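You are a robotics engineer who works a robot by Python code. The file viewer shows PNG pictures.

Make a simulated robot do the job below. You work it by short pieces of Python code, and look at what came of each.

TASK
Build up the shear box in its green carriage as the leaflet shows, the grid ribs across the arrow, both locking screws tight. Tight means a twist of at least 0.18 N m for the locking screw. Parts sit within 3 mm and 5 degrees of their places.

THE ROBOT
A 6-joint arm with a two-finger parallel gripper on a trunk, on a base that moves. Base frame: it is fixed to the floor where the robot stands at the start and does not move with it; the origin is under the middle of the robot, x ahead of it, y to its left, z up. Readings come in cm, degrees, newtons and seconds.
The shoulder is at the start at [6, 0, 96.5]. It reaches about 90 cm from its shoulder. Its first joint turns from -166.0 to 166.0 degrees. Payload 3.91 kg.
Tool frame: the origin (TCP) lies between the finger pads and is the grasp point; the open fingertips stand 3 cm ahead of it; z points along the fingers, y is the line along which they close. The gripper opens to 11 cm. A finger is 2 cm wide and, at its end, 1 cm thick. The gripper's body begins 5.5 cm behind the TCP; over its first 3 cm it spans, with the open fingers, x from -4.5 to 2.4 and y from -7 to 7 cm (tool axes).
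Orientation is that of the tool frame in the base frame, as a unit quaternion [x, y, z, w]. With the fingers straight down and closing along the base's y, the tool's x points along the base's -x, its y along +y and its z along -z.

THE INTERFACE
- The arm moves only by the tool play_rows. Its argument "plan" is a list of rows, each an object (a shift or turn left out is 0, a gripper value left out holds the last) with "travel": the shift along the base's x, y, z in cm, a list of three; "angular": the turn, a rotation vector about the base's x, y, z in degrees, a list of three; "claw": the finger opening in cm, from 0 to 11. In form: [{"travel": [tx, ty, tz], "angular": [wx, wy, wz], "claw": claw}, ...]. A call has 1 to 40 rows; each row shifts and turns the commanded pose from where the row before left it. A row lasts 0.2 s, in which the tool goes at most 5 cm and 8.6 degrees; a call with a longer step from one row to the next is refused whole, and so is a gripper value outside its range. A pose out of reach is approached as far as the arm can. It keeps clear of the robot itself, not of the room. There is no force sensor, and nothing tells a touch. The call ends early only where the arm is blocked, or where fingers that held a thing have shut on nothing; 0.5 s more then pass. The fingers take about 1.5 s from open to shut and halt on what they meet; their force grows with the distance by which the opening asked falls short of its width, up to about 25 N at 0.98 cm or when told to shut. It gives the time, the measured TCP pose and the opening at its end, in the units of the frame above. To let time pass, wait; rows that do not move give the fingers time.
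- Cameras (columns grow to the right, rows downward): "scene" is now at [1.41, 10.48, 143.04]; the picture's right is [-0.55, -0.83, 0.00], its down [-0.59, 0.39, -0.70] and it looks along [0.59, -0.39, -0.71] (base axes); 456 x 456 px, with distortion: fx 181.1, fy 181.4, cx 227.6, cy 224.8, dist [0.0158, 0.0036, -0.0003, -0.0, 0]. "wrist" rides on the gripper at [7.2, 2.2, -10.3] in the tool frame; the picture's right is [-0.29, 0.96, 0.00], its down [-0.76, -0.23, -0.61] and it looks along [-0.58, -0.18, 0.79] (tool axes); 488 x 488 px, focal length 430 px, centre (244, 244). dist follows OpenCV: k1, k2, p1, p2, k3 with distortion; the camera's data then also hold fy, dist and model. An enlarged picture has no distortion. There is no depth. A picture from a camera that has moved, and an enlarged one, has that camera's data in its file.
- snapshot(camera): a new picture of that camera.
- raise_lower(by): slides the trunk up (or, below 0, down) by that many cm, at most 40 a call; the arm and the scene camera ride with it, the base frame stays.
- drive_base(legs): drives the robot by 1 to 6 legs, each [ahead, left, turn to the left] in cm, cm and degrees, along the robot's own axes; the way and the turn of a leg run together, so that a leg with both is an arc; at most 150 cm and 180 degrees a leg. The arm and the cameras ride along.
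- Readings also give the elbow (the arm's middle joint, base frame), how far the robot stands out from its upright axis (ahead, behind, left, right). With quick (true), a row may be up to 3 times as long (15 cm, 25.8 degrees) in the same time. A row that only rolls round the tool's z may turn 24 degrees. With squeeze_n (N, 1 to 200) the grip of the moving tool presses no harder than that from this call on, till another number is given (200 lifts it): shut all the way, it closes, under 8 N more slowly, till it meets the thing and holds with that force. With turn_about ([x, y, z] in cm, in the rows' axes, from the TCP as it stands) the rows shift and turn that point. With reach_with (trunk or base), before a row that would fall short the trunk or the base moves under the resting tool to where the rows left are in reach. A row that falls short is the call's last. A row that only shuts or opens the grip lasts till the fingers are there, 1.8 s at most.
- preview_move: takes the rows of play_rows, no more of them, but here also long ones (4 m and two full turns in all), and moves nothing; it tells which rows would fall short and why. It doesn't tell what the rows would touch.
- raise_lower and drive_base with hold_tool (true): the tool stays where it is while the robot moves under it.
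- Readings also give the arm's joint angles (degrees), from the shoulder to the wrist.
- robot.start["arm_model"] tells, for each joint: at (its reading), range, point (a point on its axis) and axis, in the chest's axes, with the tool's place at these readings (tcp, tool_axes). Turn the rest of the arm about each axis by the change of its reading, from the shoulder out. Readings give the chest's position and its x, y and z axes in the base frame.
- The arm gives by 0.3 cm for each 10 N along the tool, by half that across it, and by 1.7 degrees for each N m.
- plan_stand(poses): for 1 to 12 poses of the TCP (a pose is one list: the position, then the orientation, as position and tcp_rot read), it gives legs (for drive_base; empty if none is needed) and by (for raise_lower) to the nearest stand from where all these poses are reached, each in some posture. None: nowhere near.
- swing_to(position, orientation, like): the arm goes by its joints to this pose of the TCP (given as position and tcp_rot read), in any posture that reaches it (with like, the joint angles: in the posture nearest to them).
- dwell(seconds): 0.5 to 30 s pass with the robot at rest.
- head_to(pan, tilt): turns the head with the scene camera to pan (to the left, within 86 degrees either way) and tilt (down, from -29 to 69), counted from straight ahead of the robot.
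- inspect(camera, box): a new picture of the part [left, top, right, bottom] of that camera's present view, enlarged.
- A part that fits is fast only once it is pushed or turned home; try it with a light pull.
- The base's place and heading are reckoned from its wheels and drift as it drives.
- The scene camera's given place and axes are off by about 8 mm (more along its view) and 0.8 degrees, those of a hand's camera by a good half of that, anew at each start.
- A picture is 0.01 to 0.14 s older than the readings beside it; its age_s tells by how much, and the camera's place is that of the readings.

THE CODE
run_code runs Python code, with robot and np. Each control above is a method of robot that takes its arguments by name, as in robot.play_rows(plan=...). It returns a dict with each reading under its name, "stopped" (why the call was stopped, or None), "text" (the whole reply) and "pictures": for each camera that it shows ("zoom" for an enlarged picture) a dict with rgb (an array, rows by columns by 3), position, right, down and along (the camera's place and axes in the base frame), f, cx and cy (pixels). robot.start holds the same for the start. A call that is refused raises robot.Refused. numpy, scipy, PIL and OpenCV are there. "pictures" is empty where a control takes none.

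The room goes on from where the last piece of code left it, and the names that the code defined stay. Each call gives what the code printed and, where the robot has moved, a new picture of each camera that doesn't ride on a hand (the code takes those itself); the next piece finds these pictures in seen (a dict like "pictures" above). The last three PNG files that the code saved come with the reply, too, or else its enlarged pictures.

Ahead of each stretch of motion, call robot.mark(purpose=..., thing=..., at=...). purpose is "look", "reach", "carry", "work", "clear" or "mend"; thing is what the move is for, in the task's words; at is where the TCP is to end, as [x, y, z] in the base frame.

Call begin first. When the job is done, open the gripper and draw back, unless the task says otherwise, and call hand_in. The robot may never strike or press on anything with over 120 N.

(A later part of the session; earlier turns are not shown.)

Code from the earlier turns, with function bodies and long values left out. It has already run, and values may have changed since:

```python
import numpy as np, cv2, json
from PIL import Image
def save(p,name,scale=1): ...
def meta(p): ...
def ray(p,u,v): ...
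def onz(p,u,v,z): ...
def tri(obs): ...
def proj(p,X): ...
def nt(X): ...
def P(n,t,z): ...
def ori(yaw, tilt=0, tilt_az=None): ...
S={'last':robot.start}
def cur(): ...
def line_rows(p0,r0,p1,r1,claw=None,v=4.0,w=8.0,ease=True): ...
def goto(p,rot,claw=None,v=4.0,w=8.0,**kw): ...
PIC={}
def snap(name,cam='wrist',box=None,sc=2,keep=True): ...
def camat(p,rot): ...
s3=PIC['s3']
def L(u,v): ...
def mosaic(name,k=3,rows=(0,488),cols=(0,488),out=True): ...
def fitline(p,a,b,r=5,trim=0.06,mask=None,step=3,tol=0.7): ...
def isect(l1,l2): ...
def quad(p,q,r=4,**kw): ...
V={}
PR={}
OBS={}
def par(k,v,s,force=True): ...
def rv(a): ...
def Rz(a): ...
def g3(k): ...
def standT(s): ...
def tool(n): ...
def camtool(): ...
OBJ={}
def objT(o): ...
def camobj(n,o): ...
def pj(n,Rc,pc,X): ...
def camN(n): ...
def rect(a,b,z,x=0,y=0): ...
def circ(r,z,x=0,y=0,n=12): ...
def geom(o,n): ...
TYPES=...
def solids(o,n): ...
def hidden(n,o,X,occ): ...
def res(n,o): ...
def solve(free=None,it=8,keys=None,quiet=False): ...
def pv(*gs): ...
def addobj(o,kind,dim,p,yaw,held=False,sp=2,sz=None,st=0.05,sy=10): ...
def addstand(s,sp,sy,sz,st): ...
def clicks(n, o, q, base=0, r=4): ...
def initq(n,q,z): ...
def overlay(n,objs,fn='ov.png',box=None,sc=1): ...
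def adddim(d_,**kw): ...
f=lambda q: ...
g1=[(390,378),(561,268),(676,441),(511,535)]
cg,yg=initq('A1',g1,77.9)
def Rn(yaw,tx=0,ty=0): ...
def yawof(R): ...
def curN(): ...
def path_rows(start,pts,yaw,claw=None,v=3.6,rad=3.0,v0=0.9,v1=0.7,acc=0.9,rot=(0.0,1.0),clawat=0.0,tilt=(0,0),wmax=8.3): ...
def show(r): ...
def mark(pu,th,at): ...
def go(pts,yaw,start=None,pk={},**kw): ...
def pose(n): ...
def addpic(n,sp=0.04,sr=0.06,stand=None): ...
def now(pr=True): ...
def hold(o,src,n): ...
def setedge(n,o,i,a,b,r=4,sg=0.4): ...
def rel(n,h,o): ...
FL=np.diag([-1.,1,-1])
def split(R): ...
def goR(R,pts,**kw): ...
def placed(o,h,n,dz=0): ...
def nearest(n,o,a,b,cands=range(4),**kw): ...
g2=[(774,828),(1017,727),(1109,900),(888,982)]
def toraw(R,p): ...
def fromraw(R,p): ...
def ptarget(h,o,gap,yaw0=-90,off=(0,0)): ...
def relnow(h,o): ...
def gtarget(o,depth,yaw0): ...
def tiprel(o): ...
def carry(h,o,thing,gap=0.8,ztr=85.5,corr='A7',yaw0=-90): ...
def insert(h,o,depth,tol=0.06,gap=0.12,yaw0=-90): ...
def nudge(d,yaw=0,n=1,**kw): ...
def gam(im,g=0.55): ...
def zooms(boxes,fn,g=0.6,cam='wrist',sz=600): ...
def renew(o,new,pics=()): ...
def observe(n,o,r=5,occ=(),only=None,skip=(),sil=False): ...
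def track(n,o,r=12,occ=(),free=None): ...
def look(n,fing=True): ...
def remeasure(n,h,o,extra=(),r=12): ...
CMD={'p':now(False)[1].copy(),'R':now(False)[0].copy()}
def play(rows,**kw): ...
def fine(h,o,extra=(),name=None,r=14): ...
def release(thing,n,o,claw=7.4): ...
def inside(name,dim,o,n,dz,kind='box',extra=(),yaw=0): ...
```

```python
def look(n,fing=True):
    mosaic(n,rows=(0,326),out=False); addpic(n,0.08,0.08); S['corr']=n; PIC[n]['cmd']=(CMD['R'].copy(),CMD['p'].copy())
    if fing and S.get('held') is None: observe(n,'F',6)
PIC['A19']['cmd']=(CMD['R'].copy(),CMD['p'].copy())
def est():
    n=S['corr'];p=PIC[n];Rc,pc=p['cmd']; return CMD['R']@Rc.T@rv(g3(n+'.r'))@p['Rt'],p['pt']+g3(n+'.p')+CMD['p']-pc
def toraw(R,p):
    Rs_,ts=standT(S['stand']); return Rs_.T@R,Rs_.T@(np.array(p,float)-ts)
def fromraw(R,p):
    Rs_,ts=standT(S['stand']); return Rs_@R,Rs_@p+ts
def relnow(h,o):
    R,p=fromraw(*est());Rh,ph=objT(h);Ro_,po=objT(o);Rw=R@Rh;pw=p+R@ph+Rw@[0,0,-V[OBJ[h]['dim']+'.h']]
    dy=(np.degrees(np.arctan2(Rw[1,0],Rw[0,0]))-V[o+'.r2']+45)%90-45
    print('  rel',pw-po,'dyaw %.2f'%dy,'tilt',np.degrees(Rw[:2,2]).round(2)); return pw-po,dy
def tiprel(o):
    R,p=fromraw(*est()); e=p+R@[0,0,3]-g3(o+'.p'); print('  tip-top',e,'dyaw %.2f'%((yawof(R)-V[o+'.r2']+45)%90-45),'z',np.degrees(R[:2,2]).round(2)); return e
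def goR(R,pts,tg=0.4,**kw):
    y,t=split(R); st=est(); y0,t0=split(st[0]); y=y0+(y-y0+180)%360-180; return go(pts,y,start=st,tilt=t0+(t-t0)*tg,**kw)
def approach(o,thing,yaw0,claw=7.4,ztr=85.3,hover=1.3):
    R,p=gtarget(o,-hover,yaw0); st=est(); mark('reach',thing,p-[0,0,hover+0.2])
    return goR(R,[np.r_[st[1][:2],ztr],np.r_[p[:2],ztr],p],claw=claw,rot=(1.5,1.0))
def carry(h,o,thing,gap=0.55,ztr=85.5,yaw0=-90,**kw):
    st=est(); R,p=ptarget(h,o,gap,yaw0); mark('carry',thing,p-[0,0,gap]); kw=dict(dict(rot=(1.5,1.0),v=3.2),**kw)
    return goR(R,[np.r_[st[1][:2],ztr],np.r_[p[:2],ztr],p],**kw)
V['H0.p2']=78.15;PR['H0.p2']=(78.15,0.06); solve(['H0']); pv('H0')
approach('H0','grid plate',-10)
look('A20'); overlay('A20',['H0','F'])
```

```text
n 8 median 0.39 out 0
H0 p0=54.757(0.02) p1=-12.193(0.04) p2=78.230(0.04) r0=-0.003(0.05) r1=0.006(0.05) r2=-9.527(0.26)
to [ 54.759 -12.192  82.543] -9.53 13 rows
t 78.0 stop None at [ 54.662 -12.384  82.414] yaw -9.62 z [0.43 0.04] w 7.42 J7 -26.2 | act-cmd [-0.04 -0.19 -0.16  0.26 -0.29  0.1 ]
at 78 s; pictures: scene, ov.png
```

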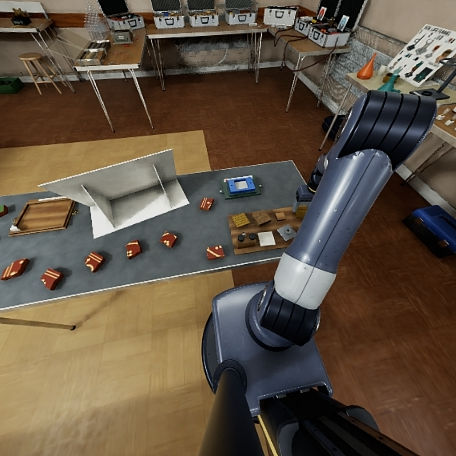

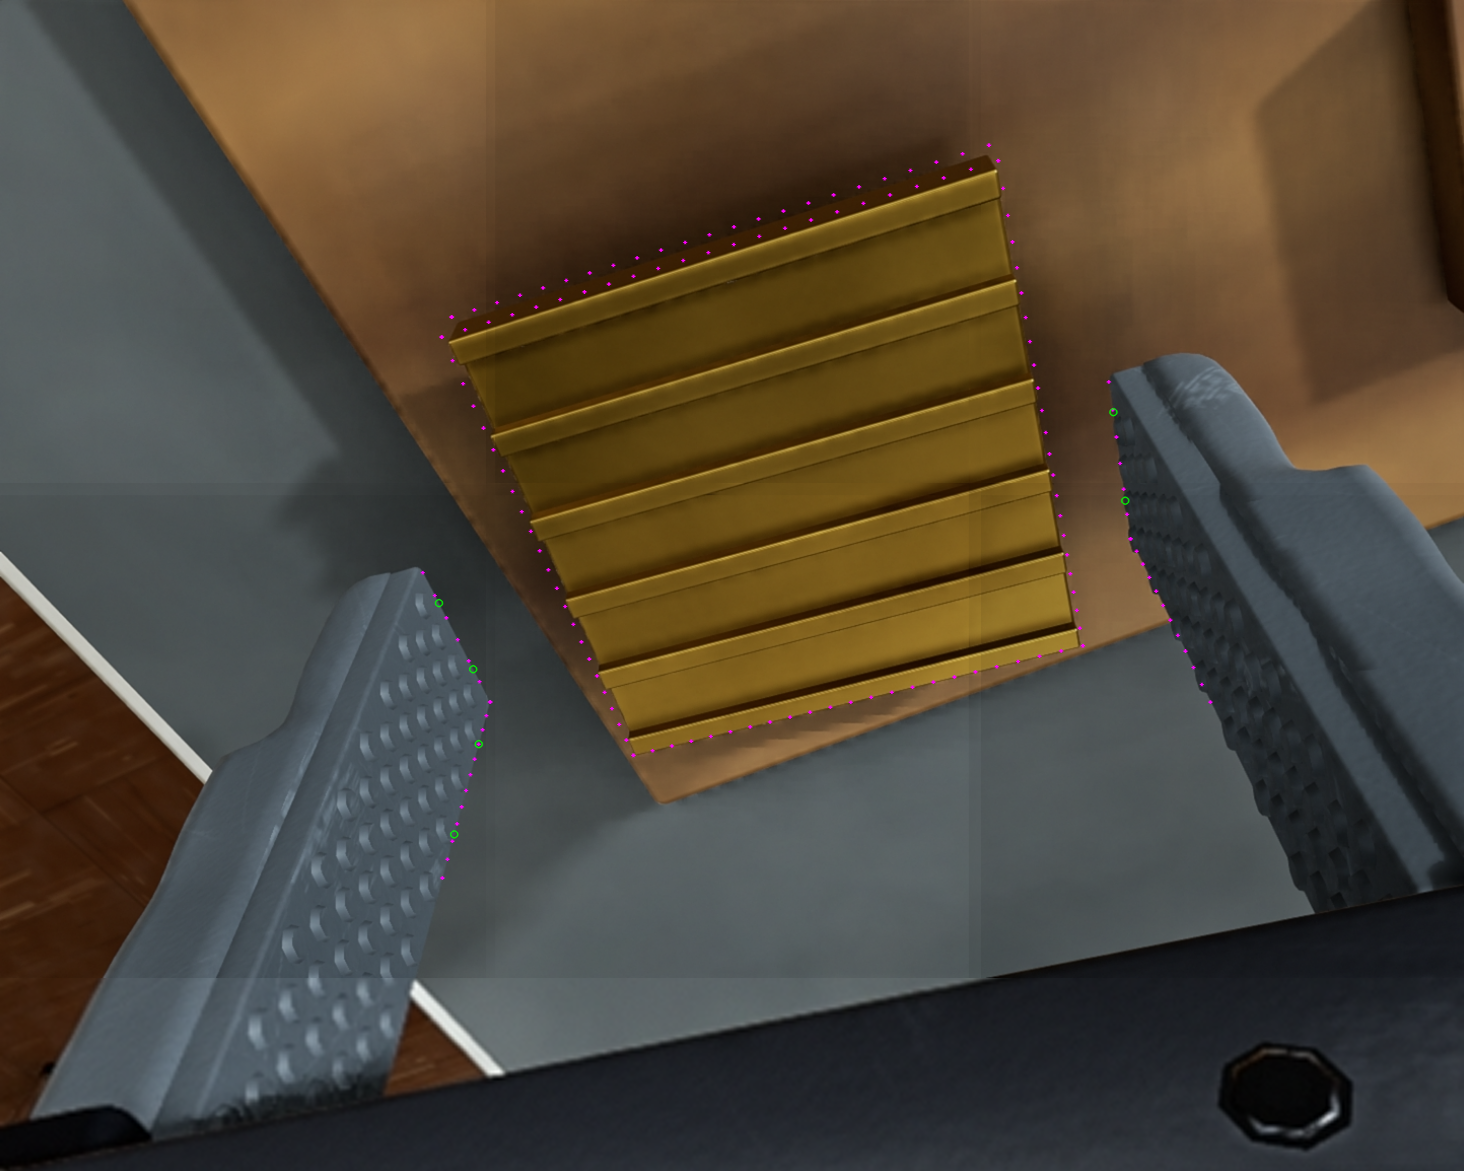

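```python
geom0=geom; solids0=solids
def geom(o,n):
    d=OBJ[o];D=lambda s:V[d['dim']+'.'+s]
    if d['kind']!='grid': return geom0(o,n)
    a,b,w,h,u=D('a'),D('b'),D('w'),D('h'),D('u'); E=rect(a,b,0)+rect(a,b,-h); Wb=rect(a,b,-u); E[1]=Wb[1];E[3]=Wb[3]
    for i in range(6):
        r=rect(w,b,0,(i-2.5)*(a-w)/5); E+=[r[1],r[3]]
    for i in range(1,5):
        r=rect(w,b,0,(i-2.5)*(a-w)/5); E+=[r[0],r[2]]
    return np.array(E)
def solids(o,n):
    d=OBJ[o];D=lambda s:V[d['dim']+'.'+s]
    if d['kind']!='grid': return solids0(o,n)
    return [((-D('a')/2,-D('b')/2,-D('h')),(D('a')/2,D('b')/2,-D('u')))]+[(((i-2.5)*(D('a')-D('w'))/5-D('w')/2,-D('b')/2,-D('h')),((i-2.5)*(D('a')-D('w'))/5+D('w')/2,D('b')/2,0)) for i in range(6)]
TYPES['grid']=['ot']*4+['ob']*4+['ot']*20
adddim('Gd',a=(5.95,0.1),b=(5.9,0.1),w=(0.26,0.05),h=(0.6,0.05),u=(0.15,0.05)); OBJ['H0']['kind']='grid'; PR['H0.p2']=(78.15,0.15)
def corners(n,o,q,sg=1.0):
    # rib-end corners given by hand
    Rc,pc=camobj(n,o);E=geom(o,n);out=[];q=np.array(q,float)
    U=pj(n,Rc,pc,E[:4]).mean(1);U=U-U.mean(0)+q.mean(0)
    for i in range(4):
        a,b=q[i],q[(i+1)%4];j=np.linalg.norm(U-(a+b)/2,axis=1).argmin(); out.append(({0:0,2:2,1:8,3:9}[j],np.array([a,b]),sg))
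    OBS[(n,o)]=out
corners('A20','H0',[(449,342),(996,170),(1080,647),(635,754)]); corners('A8','H0',g2)
addobj('G0','grid','Gd',cg,13.9); par('G0.p2',78.15,0.15); corners('A1','G0',g1)
solve(['H0','G0','Gd']); pv('H0','G0','Gd')
for it in range(2):
    print(observe('A20','H0',3),observe('A8','H0',2,skip=[1,3,5,7]),observe('A1','G0',1.5,skip=[1,3,5,7]),observe('A2','G0',3,skip=[5,7])); solve()
pv('H0','G0','Gd','A20','A8'); overlay('A20',['H0','F'],box=(400,120,1140,800),sc=1.6); overlay('A2',['G0','F'],'a.png',box=(250,470,700,860),sc=2); tiprel('H0')
```

```text
n 24 median 1.05 out 0
H0 p0=54.774(0.01) p1=-12.193(0.01) p2=78.266(0.01) r0=-0.005(0.05) r1=-0.005(0.05) r2=-9.654(0.08)
G0 p0=55.644(0.04) p1=15.367(0.03) p2=78.158(0.11) r0=-0.006(0.05) r1=0.002(0.05) r2=13.794(0.24)
Gd a=5.885(0.01) h=0.600(0.05) b=5.906(0.01) w=0.260(0.05) u=0.150(0.05)
[0, 1, 2, 3, 3, 3, 3, 3, 6, 8, 9, 10, 11, 12, 13, 14, 15, 16, 17, 18, 19, 20, 21, 22, 23, 24, 25, 26, 27] [0, 2, 8, 9, 10, 11, 12, 13, 14, 15, 16, 17, 18, 19, 20, 21, 22, 23, 24, 25, 26, 27] [0, 2, 6, 8, 9, 10, 11, 12, 13, 14, 15, 16, 17, 18, 19, 20, 21, 22, 23, 24, 25, 26, 27] [0, 1, 2, 3, 3, 6, 8, 10, 12, 14, 16, 17, 18, 19, 20, 21, 22, 23, 24, 25, 26, 27]
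n 1238 median 0.37 out 17
[0, 1, 2, 3, 3, 3, 3, 3, 6, 8, 9, 10, 11, 12, 13, 14, 15, 16, 17, 18, 19, 20, 21, 22, 23, 24, 25, 26, 27] [0, 2, 8, 9, 10, 11, 12, 13, 14, 15, 16, 17, 18, 19, 20, 21, 22, 23, 24, 25, 26, 27] [0, 2, 6, 8, 9, 10, 11, 12, 13, 14, 15, 16, 17, 18, 19, 20, 21, 22, 23, 24, 25, 26, 27] [0, 1, 2, 3, 3, 6, 8, 10, 12, 14, 16, 17, 18, 19, 20, 21, 22, 23, 24, 25, 26, 27]
n 1238 median 0.37 out 14
H0 p0=54.736(0.04) p1=-12.307(0.05) p2=78.119(0.06) r0=-0.015(0.05) r1=-0.005(0.05) r2=-9.541(0.08)
G0 p0=55.662(0.04) p1=15.356(0.04) p2=78.139(0.07) r0=-0.019(0.05) r1=-0.011(0.05) r2=13.127(0.10)
Gd a=5.995(0.02) h=0.571(0.03) b=5.984(0.02) w=0.271(0.00) u=0.193(0.01)
A20 p0=-0.122(0.05) r0=-0.017(0.07) p1=-0.061(0.05) r1=0.033(0.07) p2=0.116(0.05) r2=-0.013(0.07) w=7.422(0.01)
A8 p0=0.106(0.04) r0=0.041(0.07) p1=0.046(0.03) r1=-0.054(0.07) p2=-0.062(0.04) r2=0.015(0.06) w=7.971(0.01)
  tip-top [-0.176 -0.137  1.4  ] dyaw -0.10 z [0.42 0.03]
at 78 s; pictures: ov.png, a.png
```

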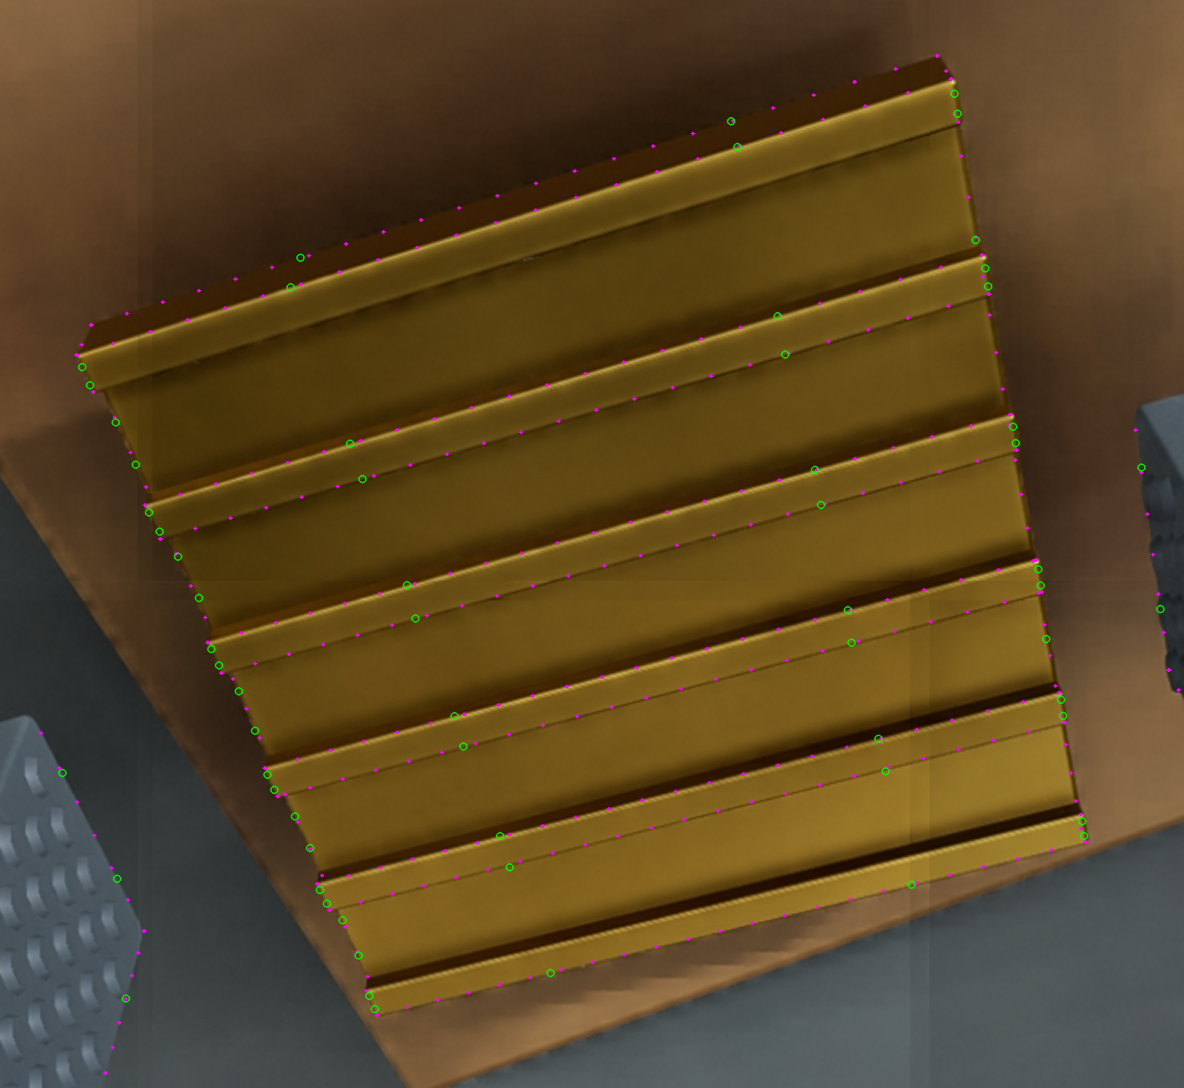

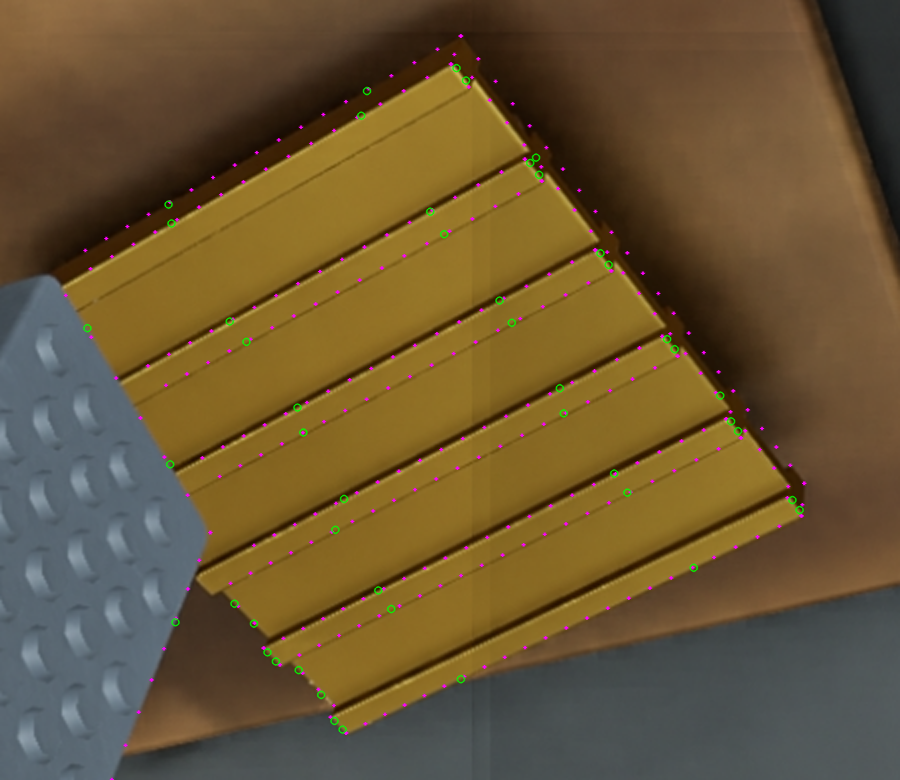

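```python
R,p=gtarget('H0',0.27,-10); goR(R,[p],v=0.7)
look('A21'); observe('A21','H0',7,only=[0,1,3,8,9,18,19]); solve(['A21'],quiet=True); observe('A21','H0',3); solve(['A21']); e=tiprel('H0')
assert -0.4<e[2]<-0.18 and np.abs(e[:2]).max()<0.25
play([{'claw':5.2}]); S['held']='H1'; look('A22')
def hold(o,src,n):
    R,p=tool(n); Ro_,po=objT(src); Rr=FL@R.T@Ro_; q=FL@R.T@(po-p); q[1]=-0.02
    addobj(o,OBJ[src]['kind'],OBJ[src]['dim'],q,np.degrees(np.arctan2(Rr[1,0],Rr[0,0])),held=True,sp=0.5,st=1.0,sy=3)
hold('H1','H0','A21'); track('A22','H1',7); pv('H1'); overlay('A22',['H1','F'],box=(250,100,1350,950),sc=0.8)
```

```text
to [ 54.737 -12.307  80.86 ] -9.54 3 rows
t 79.0 stop None at [ 54.717 -12.291  80.837] yaw -9.60 z [0.55 0.07] w 7.42 J7 -25.9 | act-cmd [-0.18 -0.23 -0.06  0.3  -0.58  0.02]
n 62 median 0.21 out 0
  tip-top [-0.059  0.05  -0.295] dyaw -0.06 z [0.47 0.11]
t 79.8 stop None at [ 54.801 -12.214  80.881] yaw -9.60 z [-0.09  0.07] w 5.94 J7 -25.5 | act-cmd [-0.1  -0.16 -0.02  0.3   0.06  0.02]
A22 H1 [0, 1, 1, 3, 3, 8, 9, 10] [0, 1, 1, 2, 3, 3, 6, 8, 9, 10, 11, 16, 17, 18, 19, 20, 21, 22, 23, 24, 25, 26, 27] res 4.7
H1 p0=-0.037(0.00) p1=-0.015(0.00) p2=-2.728(0.01) r0=-0.273(0.12) r1=0.079(0.08) r2=-0.056(0.04)
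at 80 s; pictures: scene, ov.png
```

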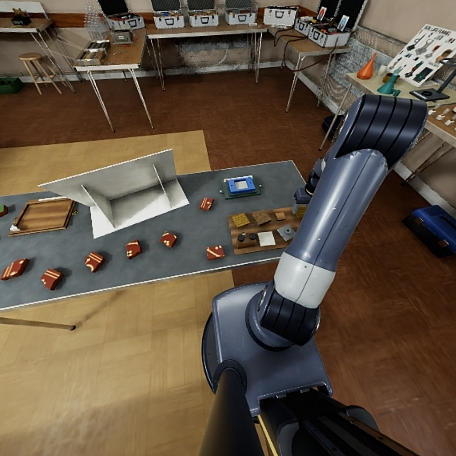

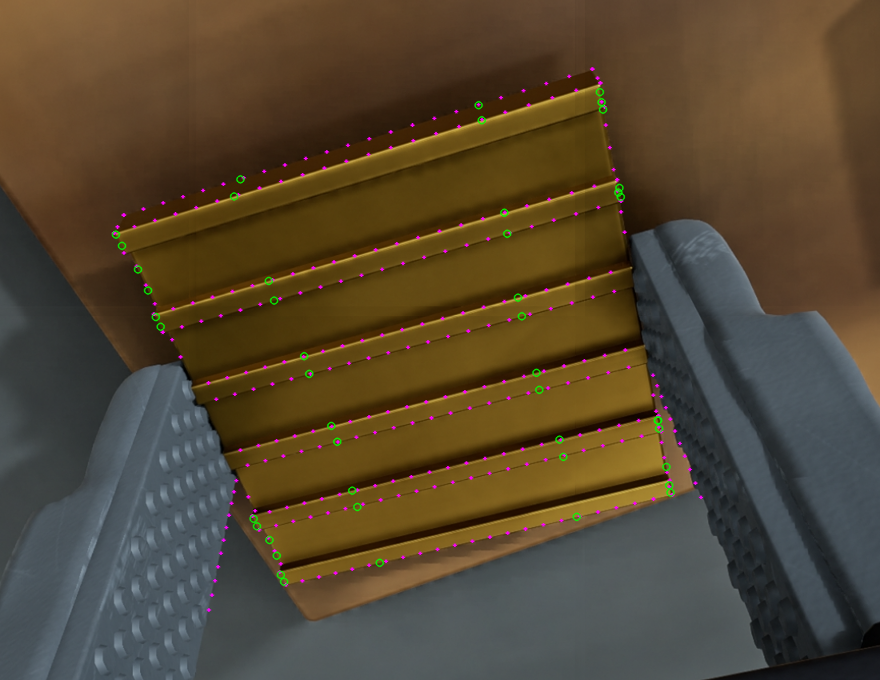

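```python
def fine(h,o,extra=(),name=None,r=14):
    S['k']=S.get('k',0)+1; n=name or 'F%d'%S['k']; R,p=est(); look(n); addpic(n,0.1,0.1)
    for i in range(3): V[f'{n}.p{i}']=np.clip((p-PIC[n]['pt'])[i]*0.5,-0.1,0.1)
    observe(n,h,4,only=range(12),sil=True); sl=np.percentile(np.abs(res(n,h)),75) if len(OBS[(n,h)])>2 else 99
    if sl>3:
        print('SLIP',sl)
        for k in [k for k in OBS if k[1]==h]: del OBS[k]
        track(n,h,9); pv(h)
    else: del OBS[(n,h)]
    observe(n,o,r,occ=[h,*extra],only=[0,1,2,3],sil=True); solve([n],quiet=True)
    k=observe(n,o,5,occ=[h,*extra],skip=[4,5,6,7,12,13,14,15]); solve([n],quiet=True)
    print(' ',n,len(k),'held',round(sl,1),'med',np.median(np.abs(res(n,o))).round(2),'corr',g3(n+'.p'),g3(n+'.r')); return relnow(h,o)
carry('H1','B2','grid plate',gap=0.5)
e,dy=fine('H1','B2'); overlay(S['corr'],['H1','B2','F'],sc=0.7)
```

```text
to [75.665 10.64  83.145] -89.93 14 rows
t 83.0 stop None at [75.63  10.687 82.988] yaw -89.78 z [ 0.05 -0.5 ] w 5.94 J7 86.4 | act-cmd [-0.13 -0.11 -0.18 -0.4  -0.29  0.17]
  F3 30 held 1.2 med 0.29 corr [0.046 0.091 0.068] [ 0.079  0.02  -0.032]
  rel [-0.002  0.119  0.411] dyaw 0.11 tilt [0.22 0.34]
at 83 s; pictures: scene, ov.png
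```

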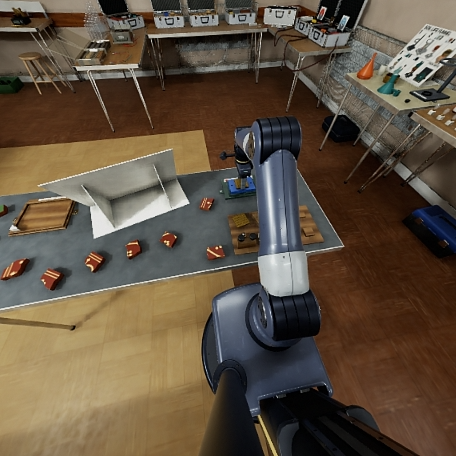

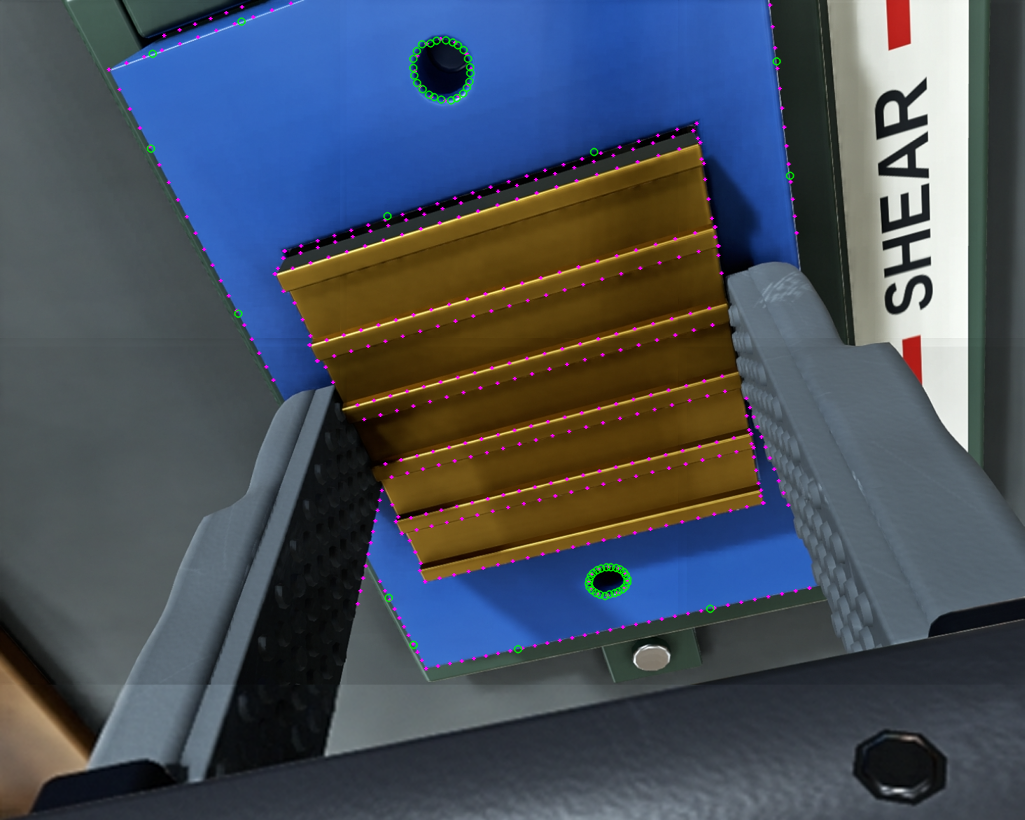

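```python
nudge([0,-0.09,-0.33]); e,dy=fine('H1','B2')
zooms([[115,100,160,145],[305,40,350,85]],'a.png',sz=500)
```

```text
t 83.5 stop None at [75.6   10.558 82.752] yaw -89.67 z [-0.   -0.52] w 5.94 J7 86.3 | act-cmd [-0.16 -0.15 -0.08 -0.41 -0.24  0.28]
  F4 31 held 2.2 med 0.28 corr [0.06  0.135 0.03 ] [ 0.079 -0.066 -0.057]
  rel [-0.015  0.033  0.136] dyaw 0.20 tilt [0.19 0.35]
at 84 s; pictures: scene, a.png
```

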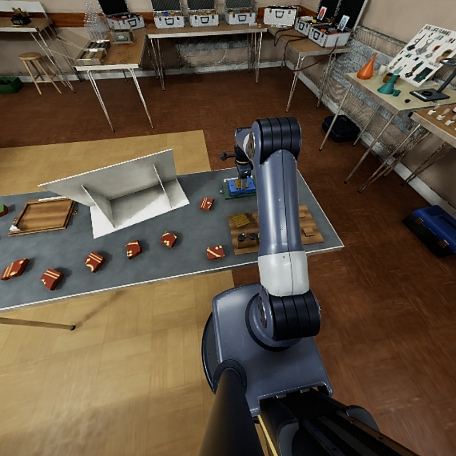

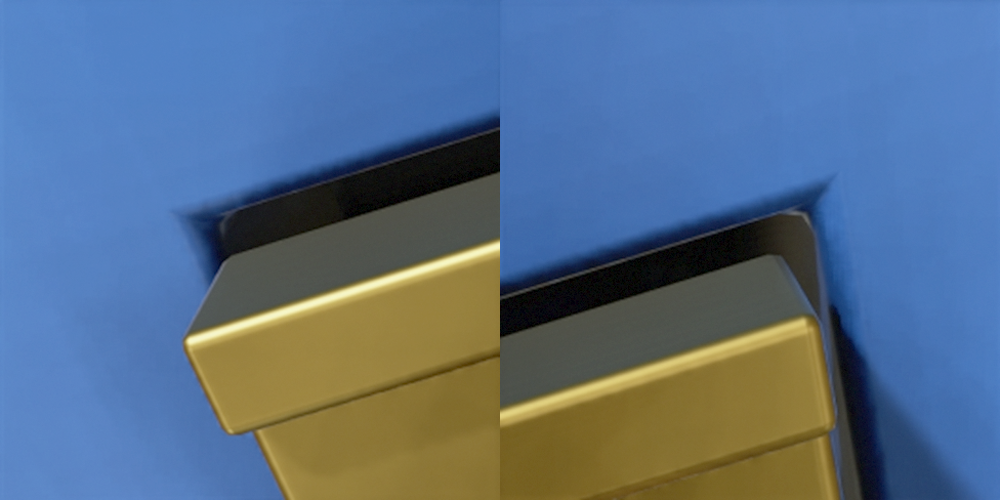

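```python
nudge([0,-0.01,-0.16]); e,dy=fine('H1','B2')
assert np.abs(e[:2]).max()<0.075
release('grid plate','A23','B2')
addobj('H2','grid','Gd',g3('B2.p')+[0,0,-0.38],V['B2.r2'],sp=0.06,sz=0.3,st=2,sy=0.7)
print(observe('A23','H2',7,occ=['B2'],only=[0,1,3,8,9,18,19])); solve(['H2'],quiet=True); observe('A23','H2',4,occ=['B2'],skip=[4,5,6,7]); solve(['H2']); pv('H2'); print(g3('H2.p')-g3('B2.p')); overlay('A23',['H2','B2','F'],sc=0.7); del OBS[('A23','H2')]
```

```text
t 84.2 stop None at [75.699 10.609 82.568] yaw -89.68 z [ 0.04 -0.58] w 5.94 J7 86.3 | act-cmd [-0.06 -0.09 -0.11 -0.47 -0.28  0.27]
  F5 30 held 1.6 med 0.29 corr [0.004 0.072 0.067] [ 0.096 -0.051 -0.02 ]
  rel [ 0.029  0.019 -0.01 ] dyaw 0.22 tilt [0.15 0.4 ]
t 84.7 stop None at [75.69  10.651 82.591] yaw -89.68 z [ 0.  -0.6] w 7.46 J7 86.3 | act-cmd [-0.07 -0.05 -0.08 -0.49 -0.24  0.27]
A23 p0=-0.001(0.01) r0=0.122(0.04) p1=0.063(0.00) r1=-0.051(0.07) p2=0.072(0.00) r2=-0.029(0.02) w=7.448(0.00)
[0, 1, 3, 3, 3, 3, 3, 8, 9, 18, 19]
n 54 median 0.46 out 0
H2 p0=75.682(0.00) p1=10.651(0.00) p2=78.943(0.01) r0=-0.317(0.09) r1=0.080(0.13) r2=-89.779(0.04)
[ 0.022 -0.021 -0.405]
at 85 s; pictures: scene, ov.png
```

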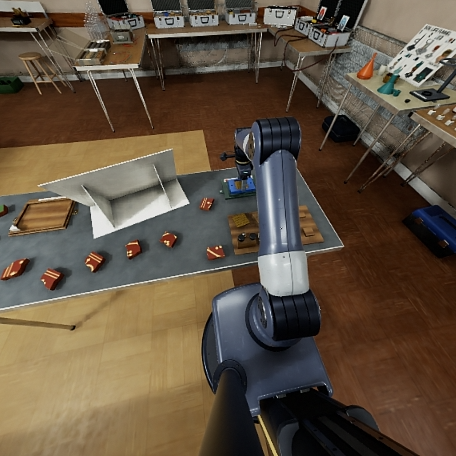

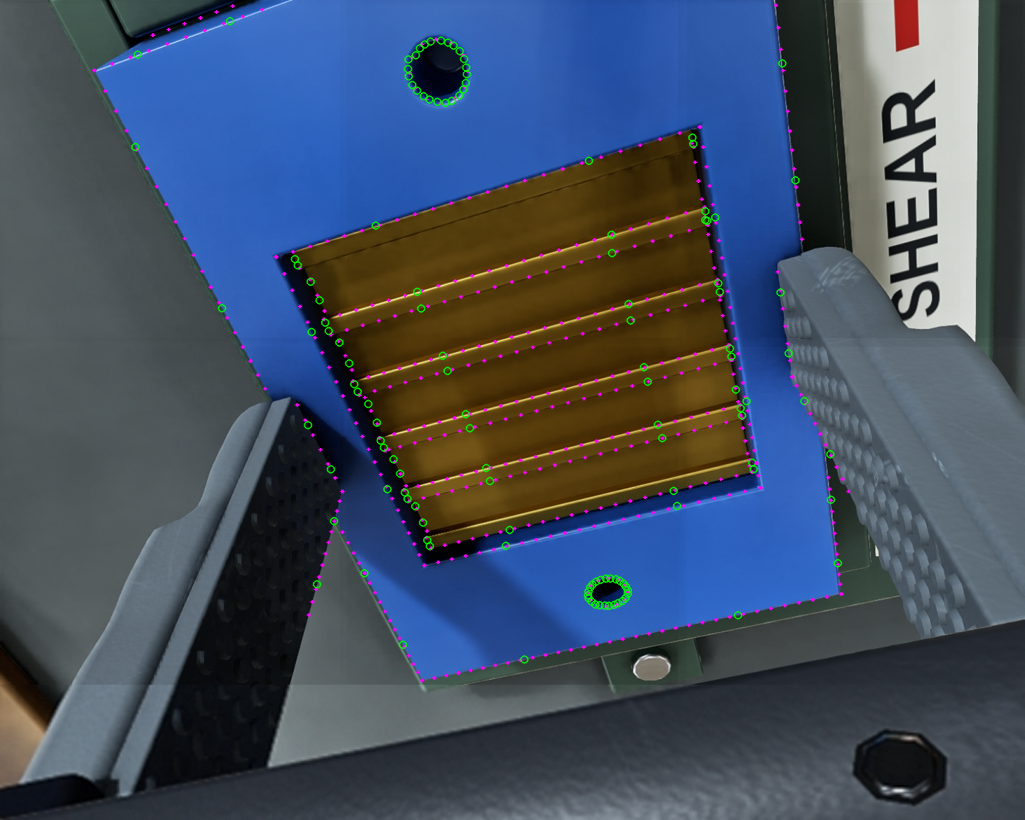

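```python
solve(); pv('M0','Md','B2')
approach('M0','soil sample',-75,claw=7.6,ztr=86)
look('A24'); observe('A24','M0',12,sil=True); solve(['A24'],quiet=True); print(observe('A24','M0',5)); solve(); pv('M0','Md','A24'); tiprel('M0'); overlay('A24',['M0','F'],sc=0.8)
```

```text
n 1604 median 0.35 out 23
M0 p0=54.522(0.03) p1=6.479(0.03) p2=79.519(0.06) r0=-0.010(0.05) r1=0.019(0.05) r2=105.287(0.10)
Md a=5.948(0.02) h=1.999(0.04)
B2 p0=75.651(0.03) p1=10.649(0.04) p2=79.342(0.03) r0=-0.028(0.04) r1=0.038(0.04) r2=-89.961(0.04)
to [54.524  6.48  83.825] -74.71 10 rows
t 87.1 stop None at [54.448  6.447 83.815] yaw -74.91 z [-0.35 -0.06] w 7.46 J7 62.7 | act-cmd [-0.16 -0.05 -0.04 -0.07 -0.01  0.06]
[0, 1, 2, 3, 4]
n 1622 median 0.35 out 23
M0 p0=54.517(0.03) p1=6.486(0.03) p2=79.506(0.06) r0=-0.006(0.05) r1=0.030(0.05) r2=105.154(0.08)
Md a=5.962(0.01) h=1.894(0.02)
A24 p0=0.003(0.03) r0=-0.015(0.07) p1=-0.027(0.03) r1=-0.020(0.08) p2=-0.051(0.03) r2=0.061(0.07) w=7.457(0.01)
  tip-top [-0.084 -0.07   1.252] dyaw -0.01 z [-0.3  -0.07]
at 87 s; pictures: scene, ov.png
```

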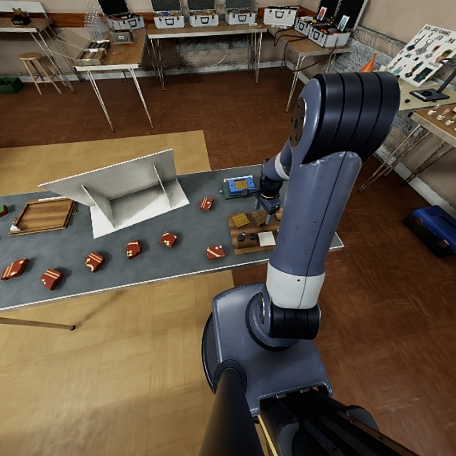

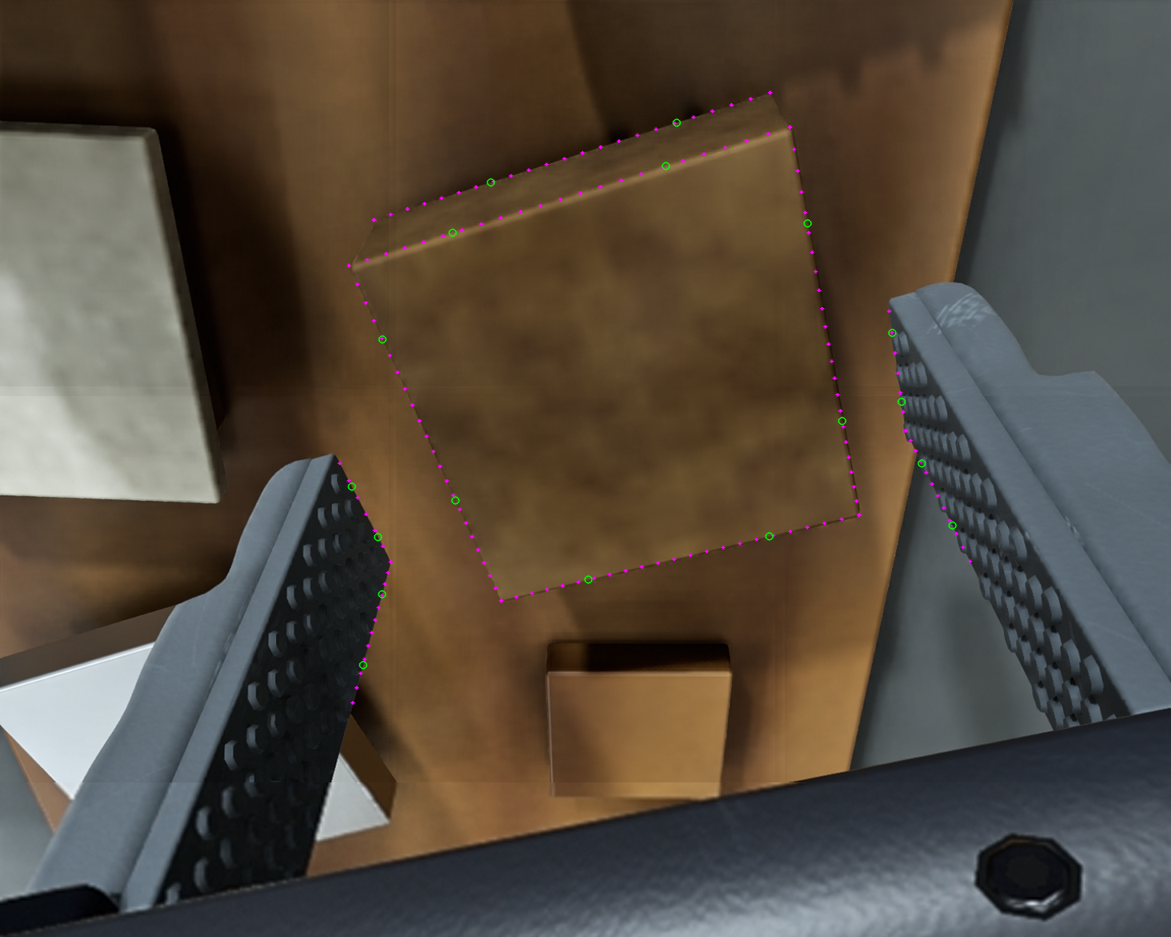

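```python
R,p=gtarget('M0',0.95,-75); goR(R,[p],v=0.9)
r=play([{'claw':5.2}],squeeze_n=9); S['held']='M1'; look('A25'); hold('M1','M0','A25'); track('A25','M1',12); pv('M1')
assert 5.7<r['width']<6.1 and abs(V['M1.p2']+2.05)<0.25
carry('M1','B2','soil sample',gap=0.5,ztr=86.3)
e,dy=fine('M1','B2'); overlay(S['corr'],['M1','B2','F'],sc=0.7)
```

```text
to [54.518  6.486 81.563] -74.85 3 rows
t 88.2 stop None at [54.553  6.43  81.609] yaw -74.78 z [-0.23 -0.17] w 7.46 J7 62.9 | act-cmd [-0.12 -0.13 -0.05 -0.2  -0.01  0.18]
t 89.9 stop None at [54.447  6.422 81.462] yaw -74.77 z [-0.02 -0.28] w 5.99 J7 63.0 | act-cmd [-0.23 -0.14 -0.19 -0.31 -0.22  0.19]
A25 M1 [1, 2, 3, 4] [0, 1, 2, 3, 4] res 3.5
M1 p0=-0.037(0.00) p1=-0.014(0.00) p2=-2.003(0.01) r0=-0.171(0.18) r1=0.148(0.15) r2=179.942(0.08)
to [75.662 10.617 83.737] -89.9 11 rows
t 92.7 stop None at [75.804 10.701 83.797] yaw -89.95 z [-0.17  0.04] w 5.99 J7 86.2 | act-cmd [-0.08 -0.06 -0.13 -0.09  0.08  0.14]
  F6 18 held 3.0 med 0.46 corr [ 0.022 -0.039 -0.014] [-0.019 -0.016 -0.027]
  rel [0.144 0.057 0.547] dyaw -0.07 tilt [ 0.3  -0.17]
at 93 s; pictures: scene, ov.png
```

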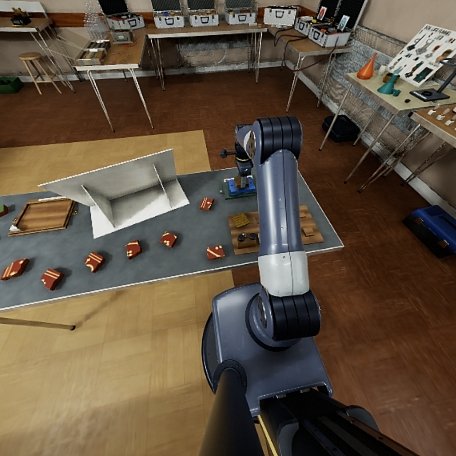

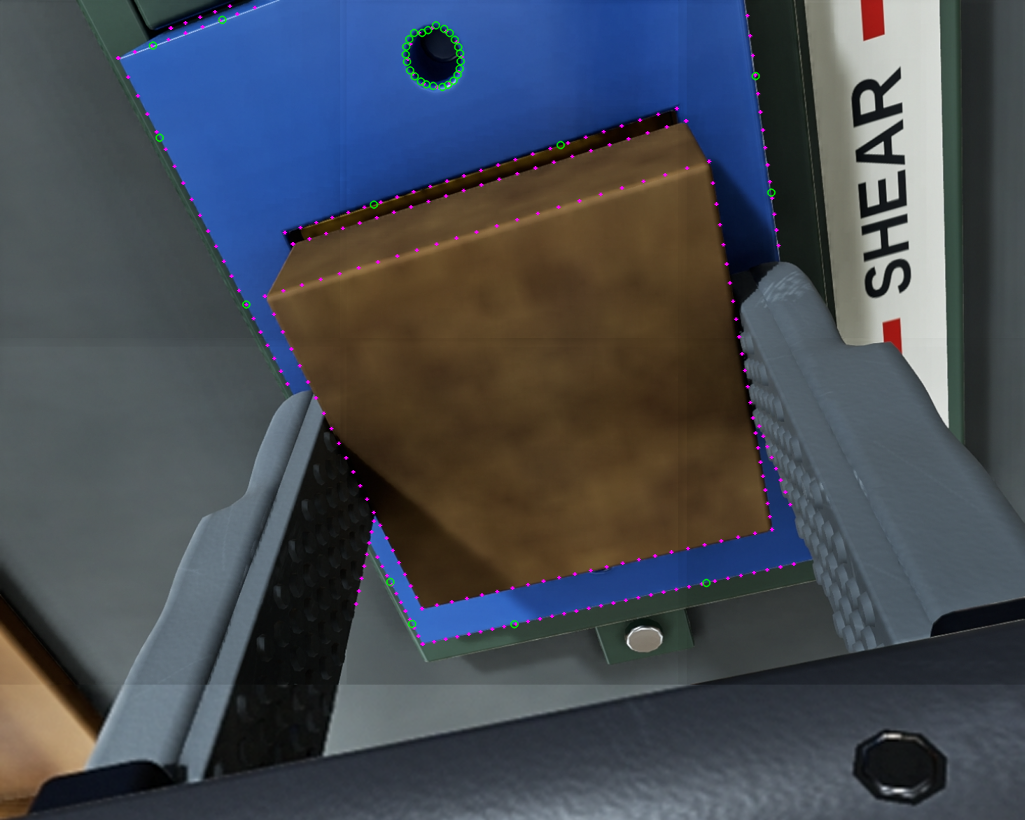

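```python
nudge([-0.11,-0.045,-0.38]); e,dy=fine('M1','B2')
assert np.abs(e[:2]).max()<0.075
nudge(np.r_[-e[:2]*0.7,-0.36-e[2]],n=2); e,dy=fine('M1','B2'); overlay(S['corr'],['M1','B2','F'],sc=0.7)
```

```text
t 93.3 stop None at [75.664 10.671 83.485] yaw -90.03 z [-0.24  0.08] w 5.99 J7 86.2 | act-cmd [-0.11 -0.04 -0.07 -0.05  0.16  0.06]
SLIP 3.1230543125407206
F7 M1 [1, 2, 3, 4] [0, 1, 2, 3, 4] res 0.8
M1 p0=-0.047(0.00) p1=-0.005(0.00) p2=-1.970(0.01) r0=0.042(0.18) r1=0.090(0.13) r2=179.945(0.06)
  F7 22 held 3.1 med 0.75 corr [ 0.017 -0.041 -0.027] [ 0.152  0.063 -0.026]
  rel [0.006 0.048 0.256] dyaw -0.15 tilt [ 0.24 -0.33]
t 93.9 stop None at [75.668 10.611 82.925] yaw -89.99 z [-0.11 -0.04] w 5.99 J7 86.2 | act-cmd [-0.11 -0.07 -0.01 -0.17  0.03  0.1 ]
  F8 27 held 0.7 med 0.33 corr [0.022 0.02  0.015] [-0.025 -0.008  0.002]
  rel [ 0.028  0.028 -0.262] dyaw -0.08 tilt [ 0.04 -0.03]
at 94 s; pictures: scene, ov.png
```

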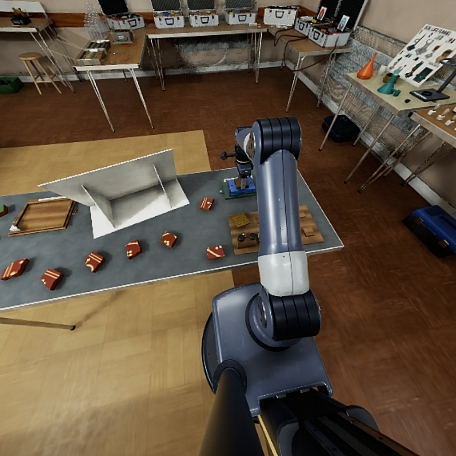

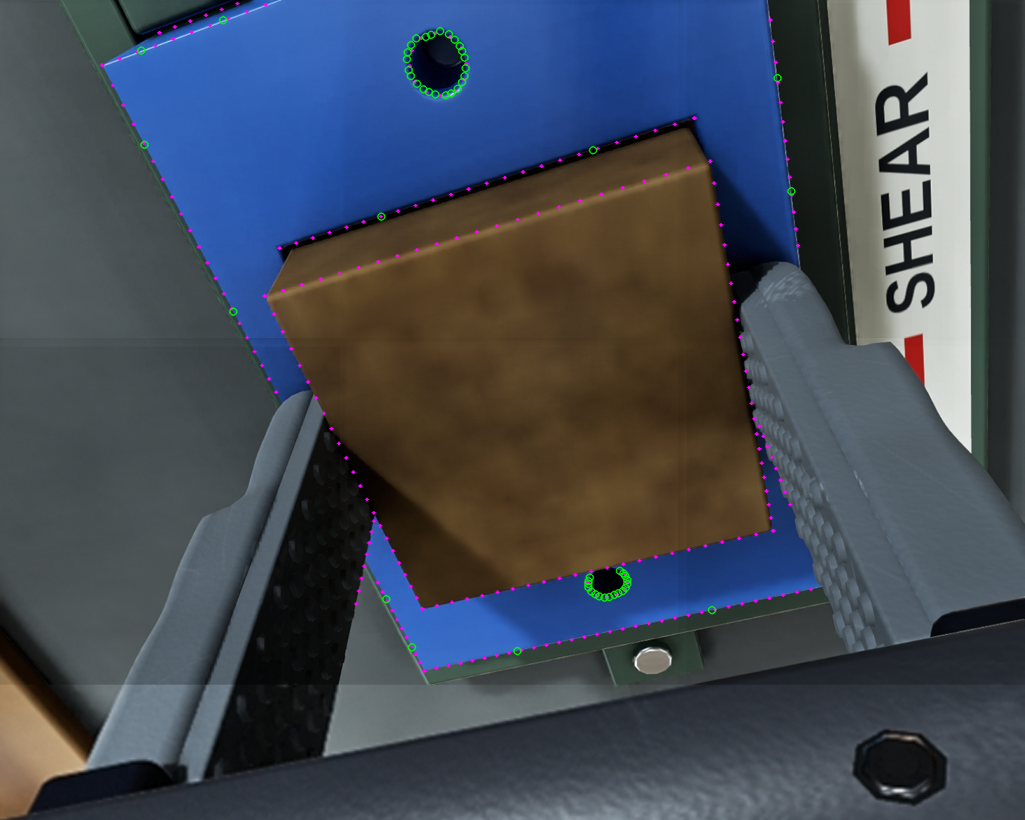

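```python
mark('clear','soil sample',est()[1]+[0,0,5]); play([{'claw':8.5}],squeeze_n=200); S['held']=None; look('A26')
addobj('M2','box','Md',g3('B2.p')+[0.02,0.02,1.58],V['B2.r2'],sp=0.1,sz=0.3,st=2,sy=1)
observe('A26','B2',12,occ=['M2'],only=range(4),sil=True); solve(['A26'],quiet=True); observe('A26','B2',4,occ=['M2'],skip=[4,5,6,7,12,13,14,15]); solve(['A26'],quiet=True)
track('A26','M2',10,occ=['B2']); solve(); pv('M2','B2'); print(g3('M2.p')-g3('B2.p'))
s=snap('s6','scene',keep=False); print(proj(s,P(46,122,78.7))); z=snap('z11','scene',[0,265,70,335],sc=1.5)
print([nt(onz(s3,a[0]/2,a[1]/2,78.8)) for a in [(472,634),(497,613),(536,648),(507,672)]])
print('board corner now',onz(camN('A1'),745,479,76.3),'then',nt(onz(PIC['z2'],361/2,429/2,76.3)))
```

```text
t 94.7 stop None at [75.646 10.68  82.803] yaw -90.03 z [-0.17 -0.09] w 8.48 J7 86.3 | act-cmd [-0.13  0.   -0.13 -0.22  0.08  0.06]
A26 M2 [0, 1, 3] [0, 1, 2, 3] res 0.3
n 1832 median 0.37 out 28
M2 p0=75.672(0.03) p1=10.688(0.04) p2=80.974(0.04) r0=-0.065(0.15) r1=0.088(0.20) r2=-90.100(0.09)
B2 p0=75.645(0.03) p1=10.646(0.04) p2=79.340(0.03) r0=-0.032(0.04) r1=0.023(0.04) r2=-89.957(0.04)
[0.028 0.042 1.634]
[-60.68  290.867]
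[array([ 40.418, 126.63 ,  78.8  ]), array([ 49.036, 127.33 ,  78.8  ]), array([ 50.302, 115.279,  78.8  ]), array([ 41.181, 115.278,  78.8  ])]
board corner now [60.393 20.323 76.3  ] then [61.385 18.923 76.3  ]
at 95 s; pictures: scene, z11.png
```

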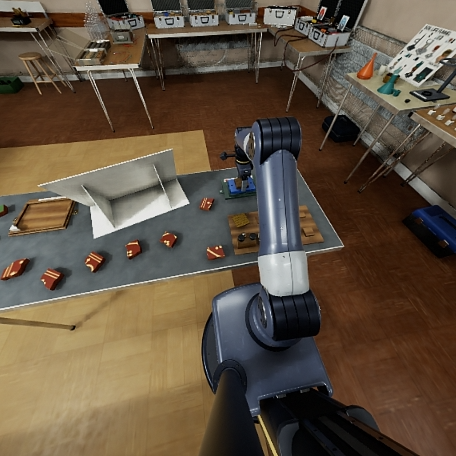

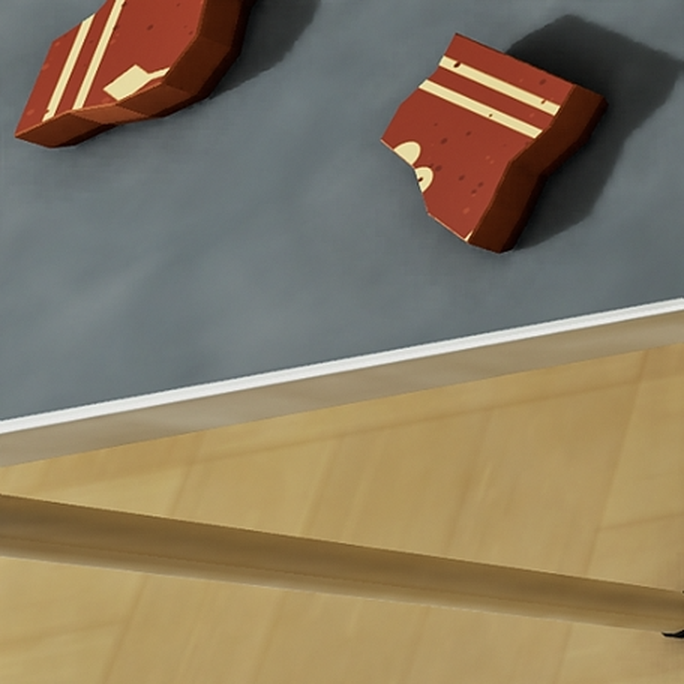

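```python
st=est(); mark('reach','red upper half',[45,122,80.5])
go([np.r_[st[1][:2],89],[50,28,91],[45,66,90]],-88,start=st,claw=11,clawat=5,v=4.6,rad=10,rot=(4,0.01))
S['base1']=S['last']['robot x, y, heading']
r=robot.drive_base(legs=[[-0.5,55,0]]); S['last']=r; show(r); print(r['robot x, y, heading'])
addstand('S2',1e-3,1e-3,1e-3,0.05); CMD['R'],CMD['p']=now()
look('R1'); Image.fromarray(PIC['R1']['rgb'][:1100]).save('a.png')
```

```text
to [45 66 90] -88 20 rows
t 99.7 stop None at [45.122 65.92  89.929] yaw -88.07 z [0.2  0.08] w 10.98 J7 149.2 | act-cmd [ 0.01 -0.06 -0.17 -0.18 -0.11  0.02]
t 102.9 stop None NT [ 44.969 121.836  90.03 ] yaw -87.66 z [0.27 0.24] w 10.98 [-61.6, 51.8, 0.0, 53.4, -0.2, 74.5, 149.2]
[43.4, 56.62, -29.0]
  now [ 45.038 121.737  89.937] yaw -87.72 z [0.26 0.09]
at 103 s; pictures: scene, a.png
```

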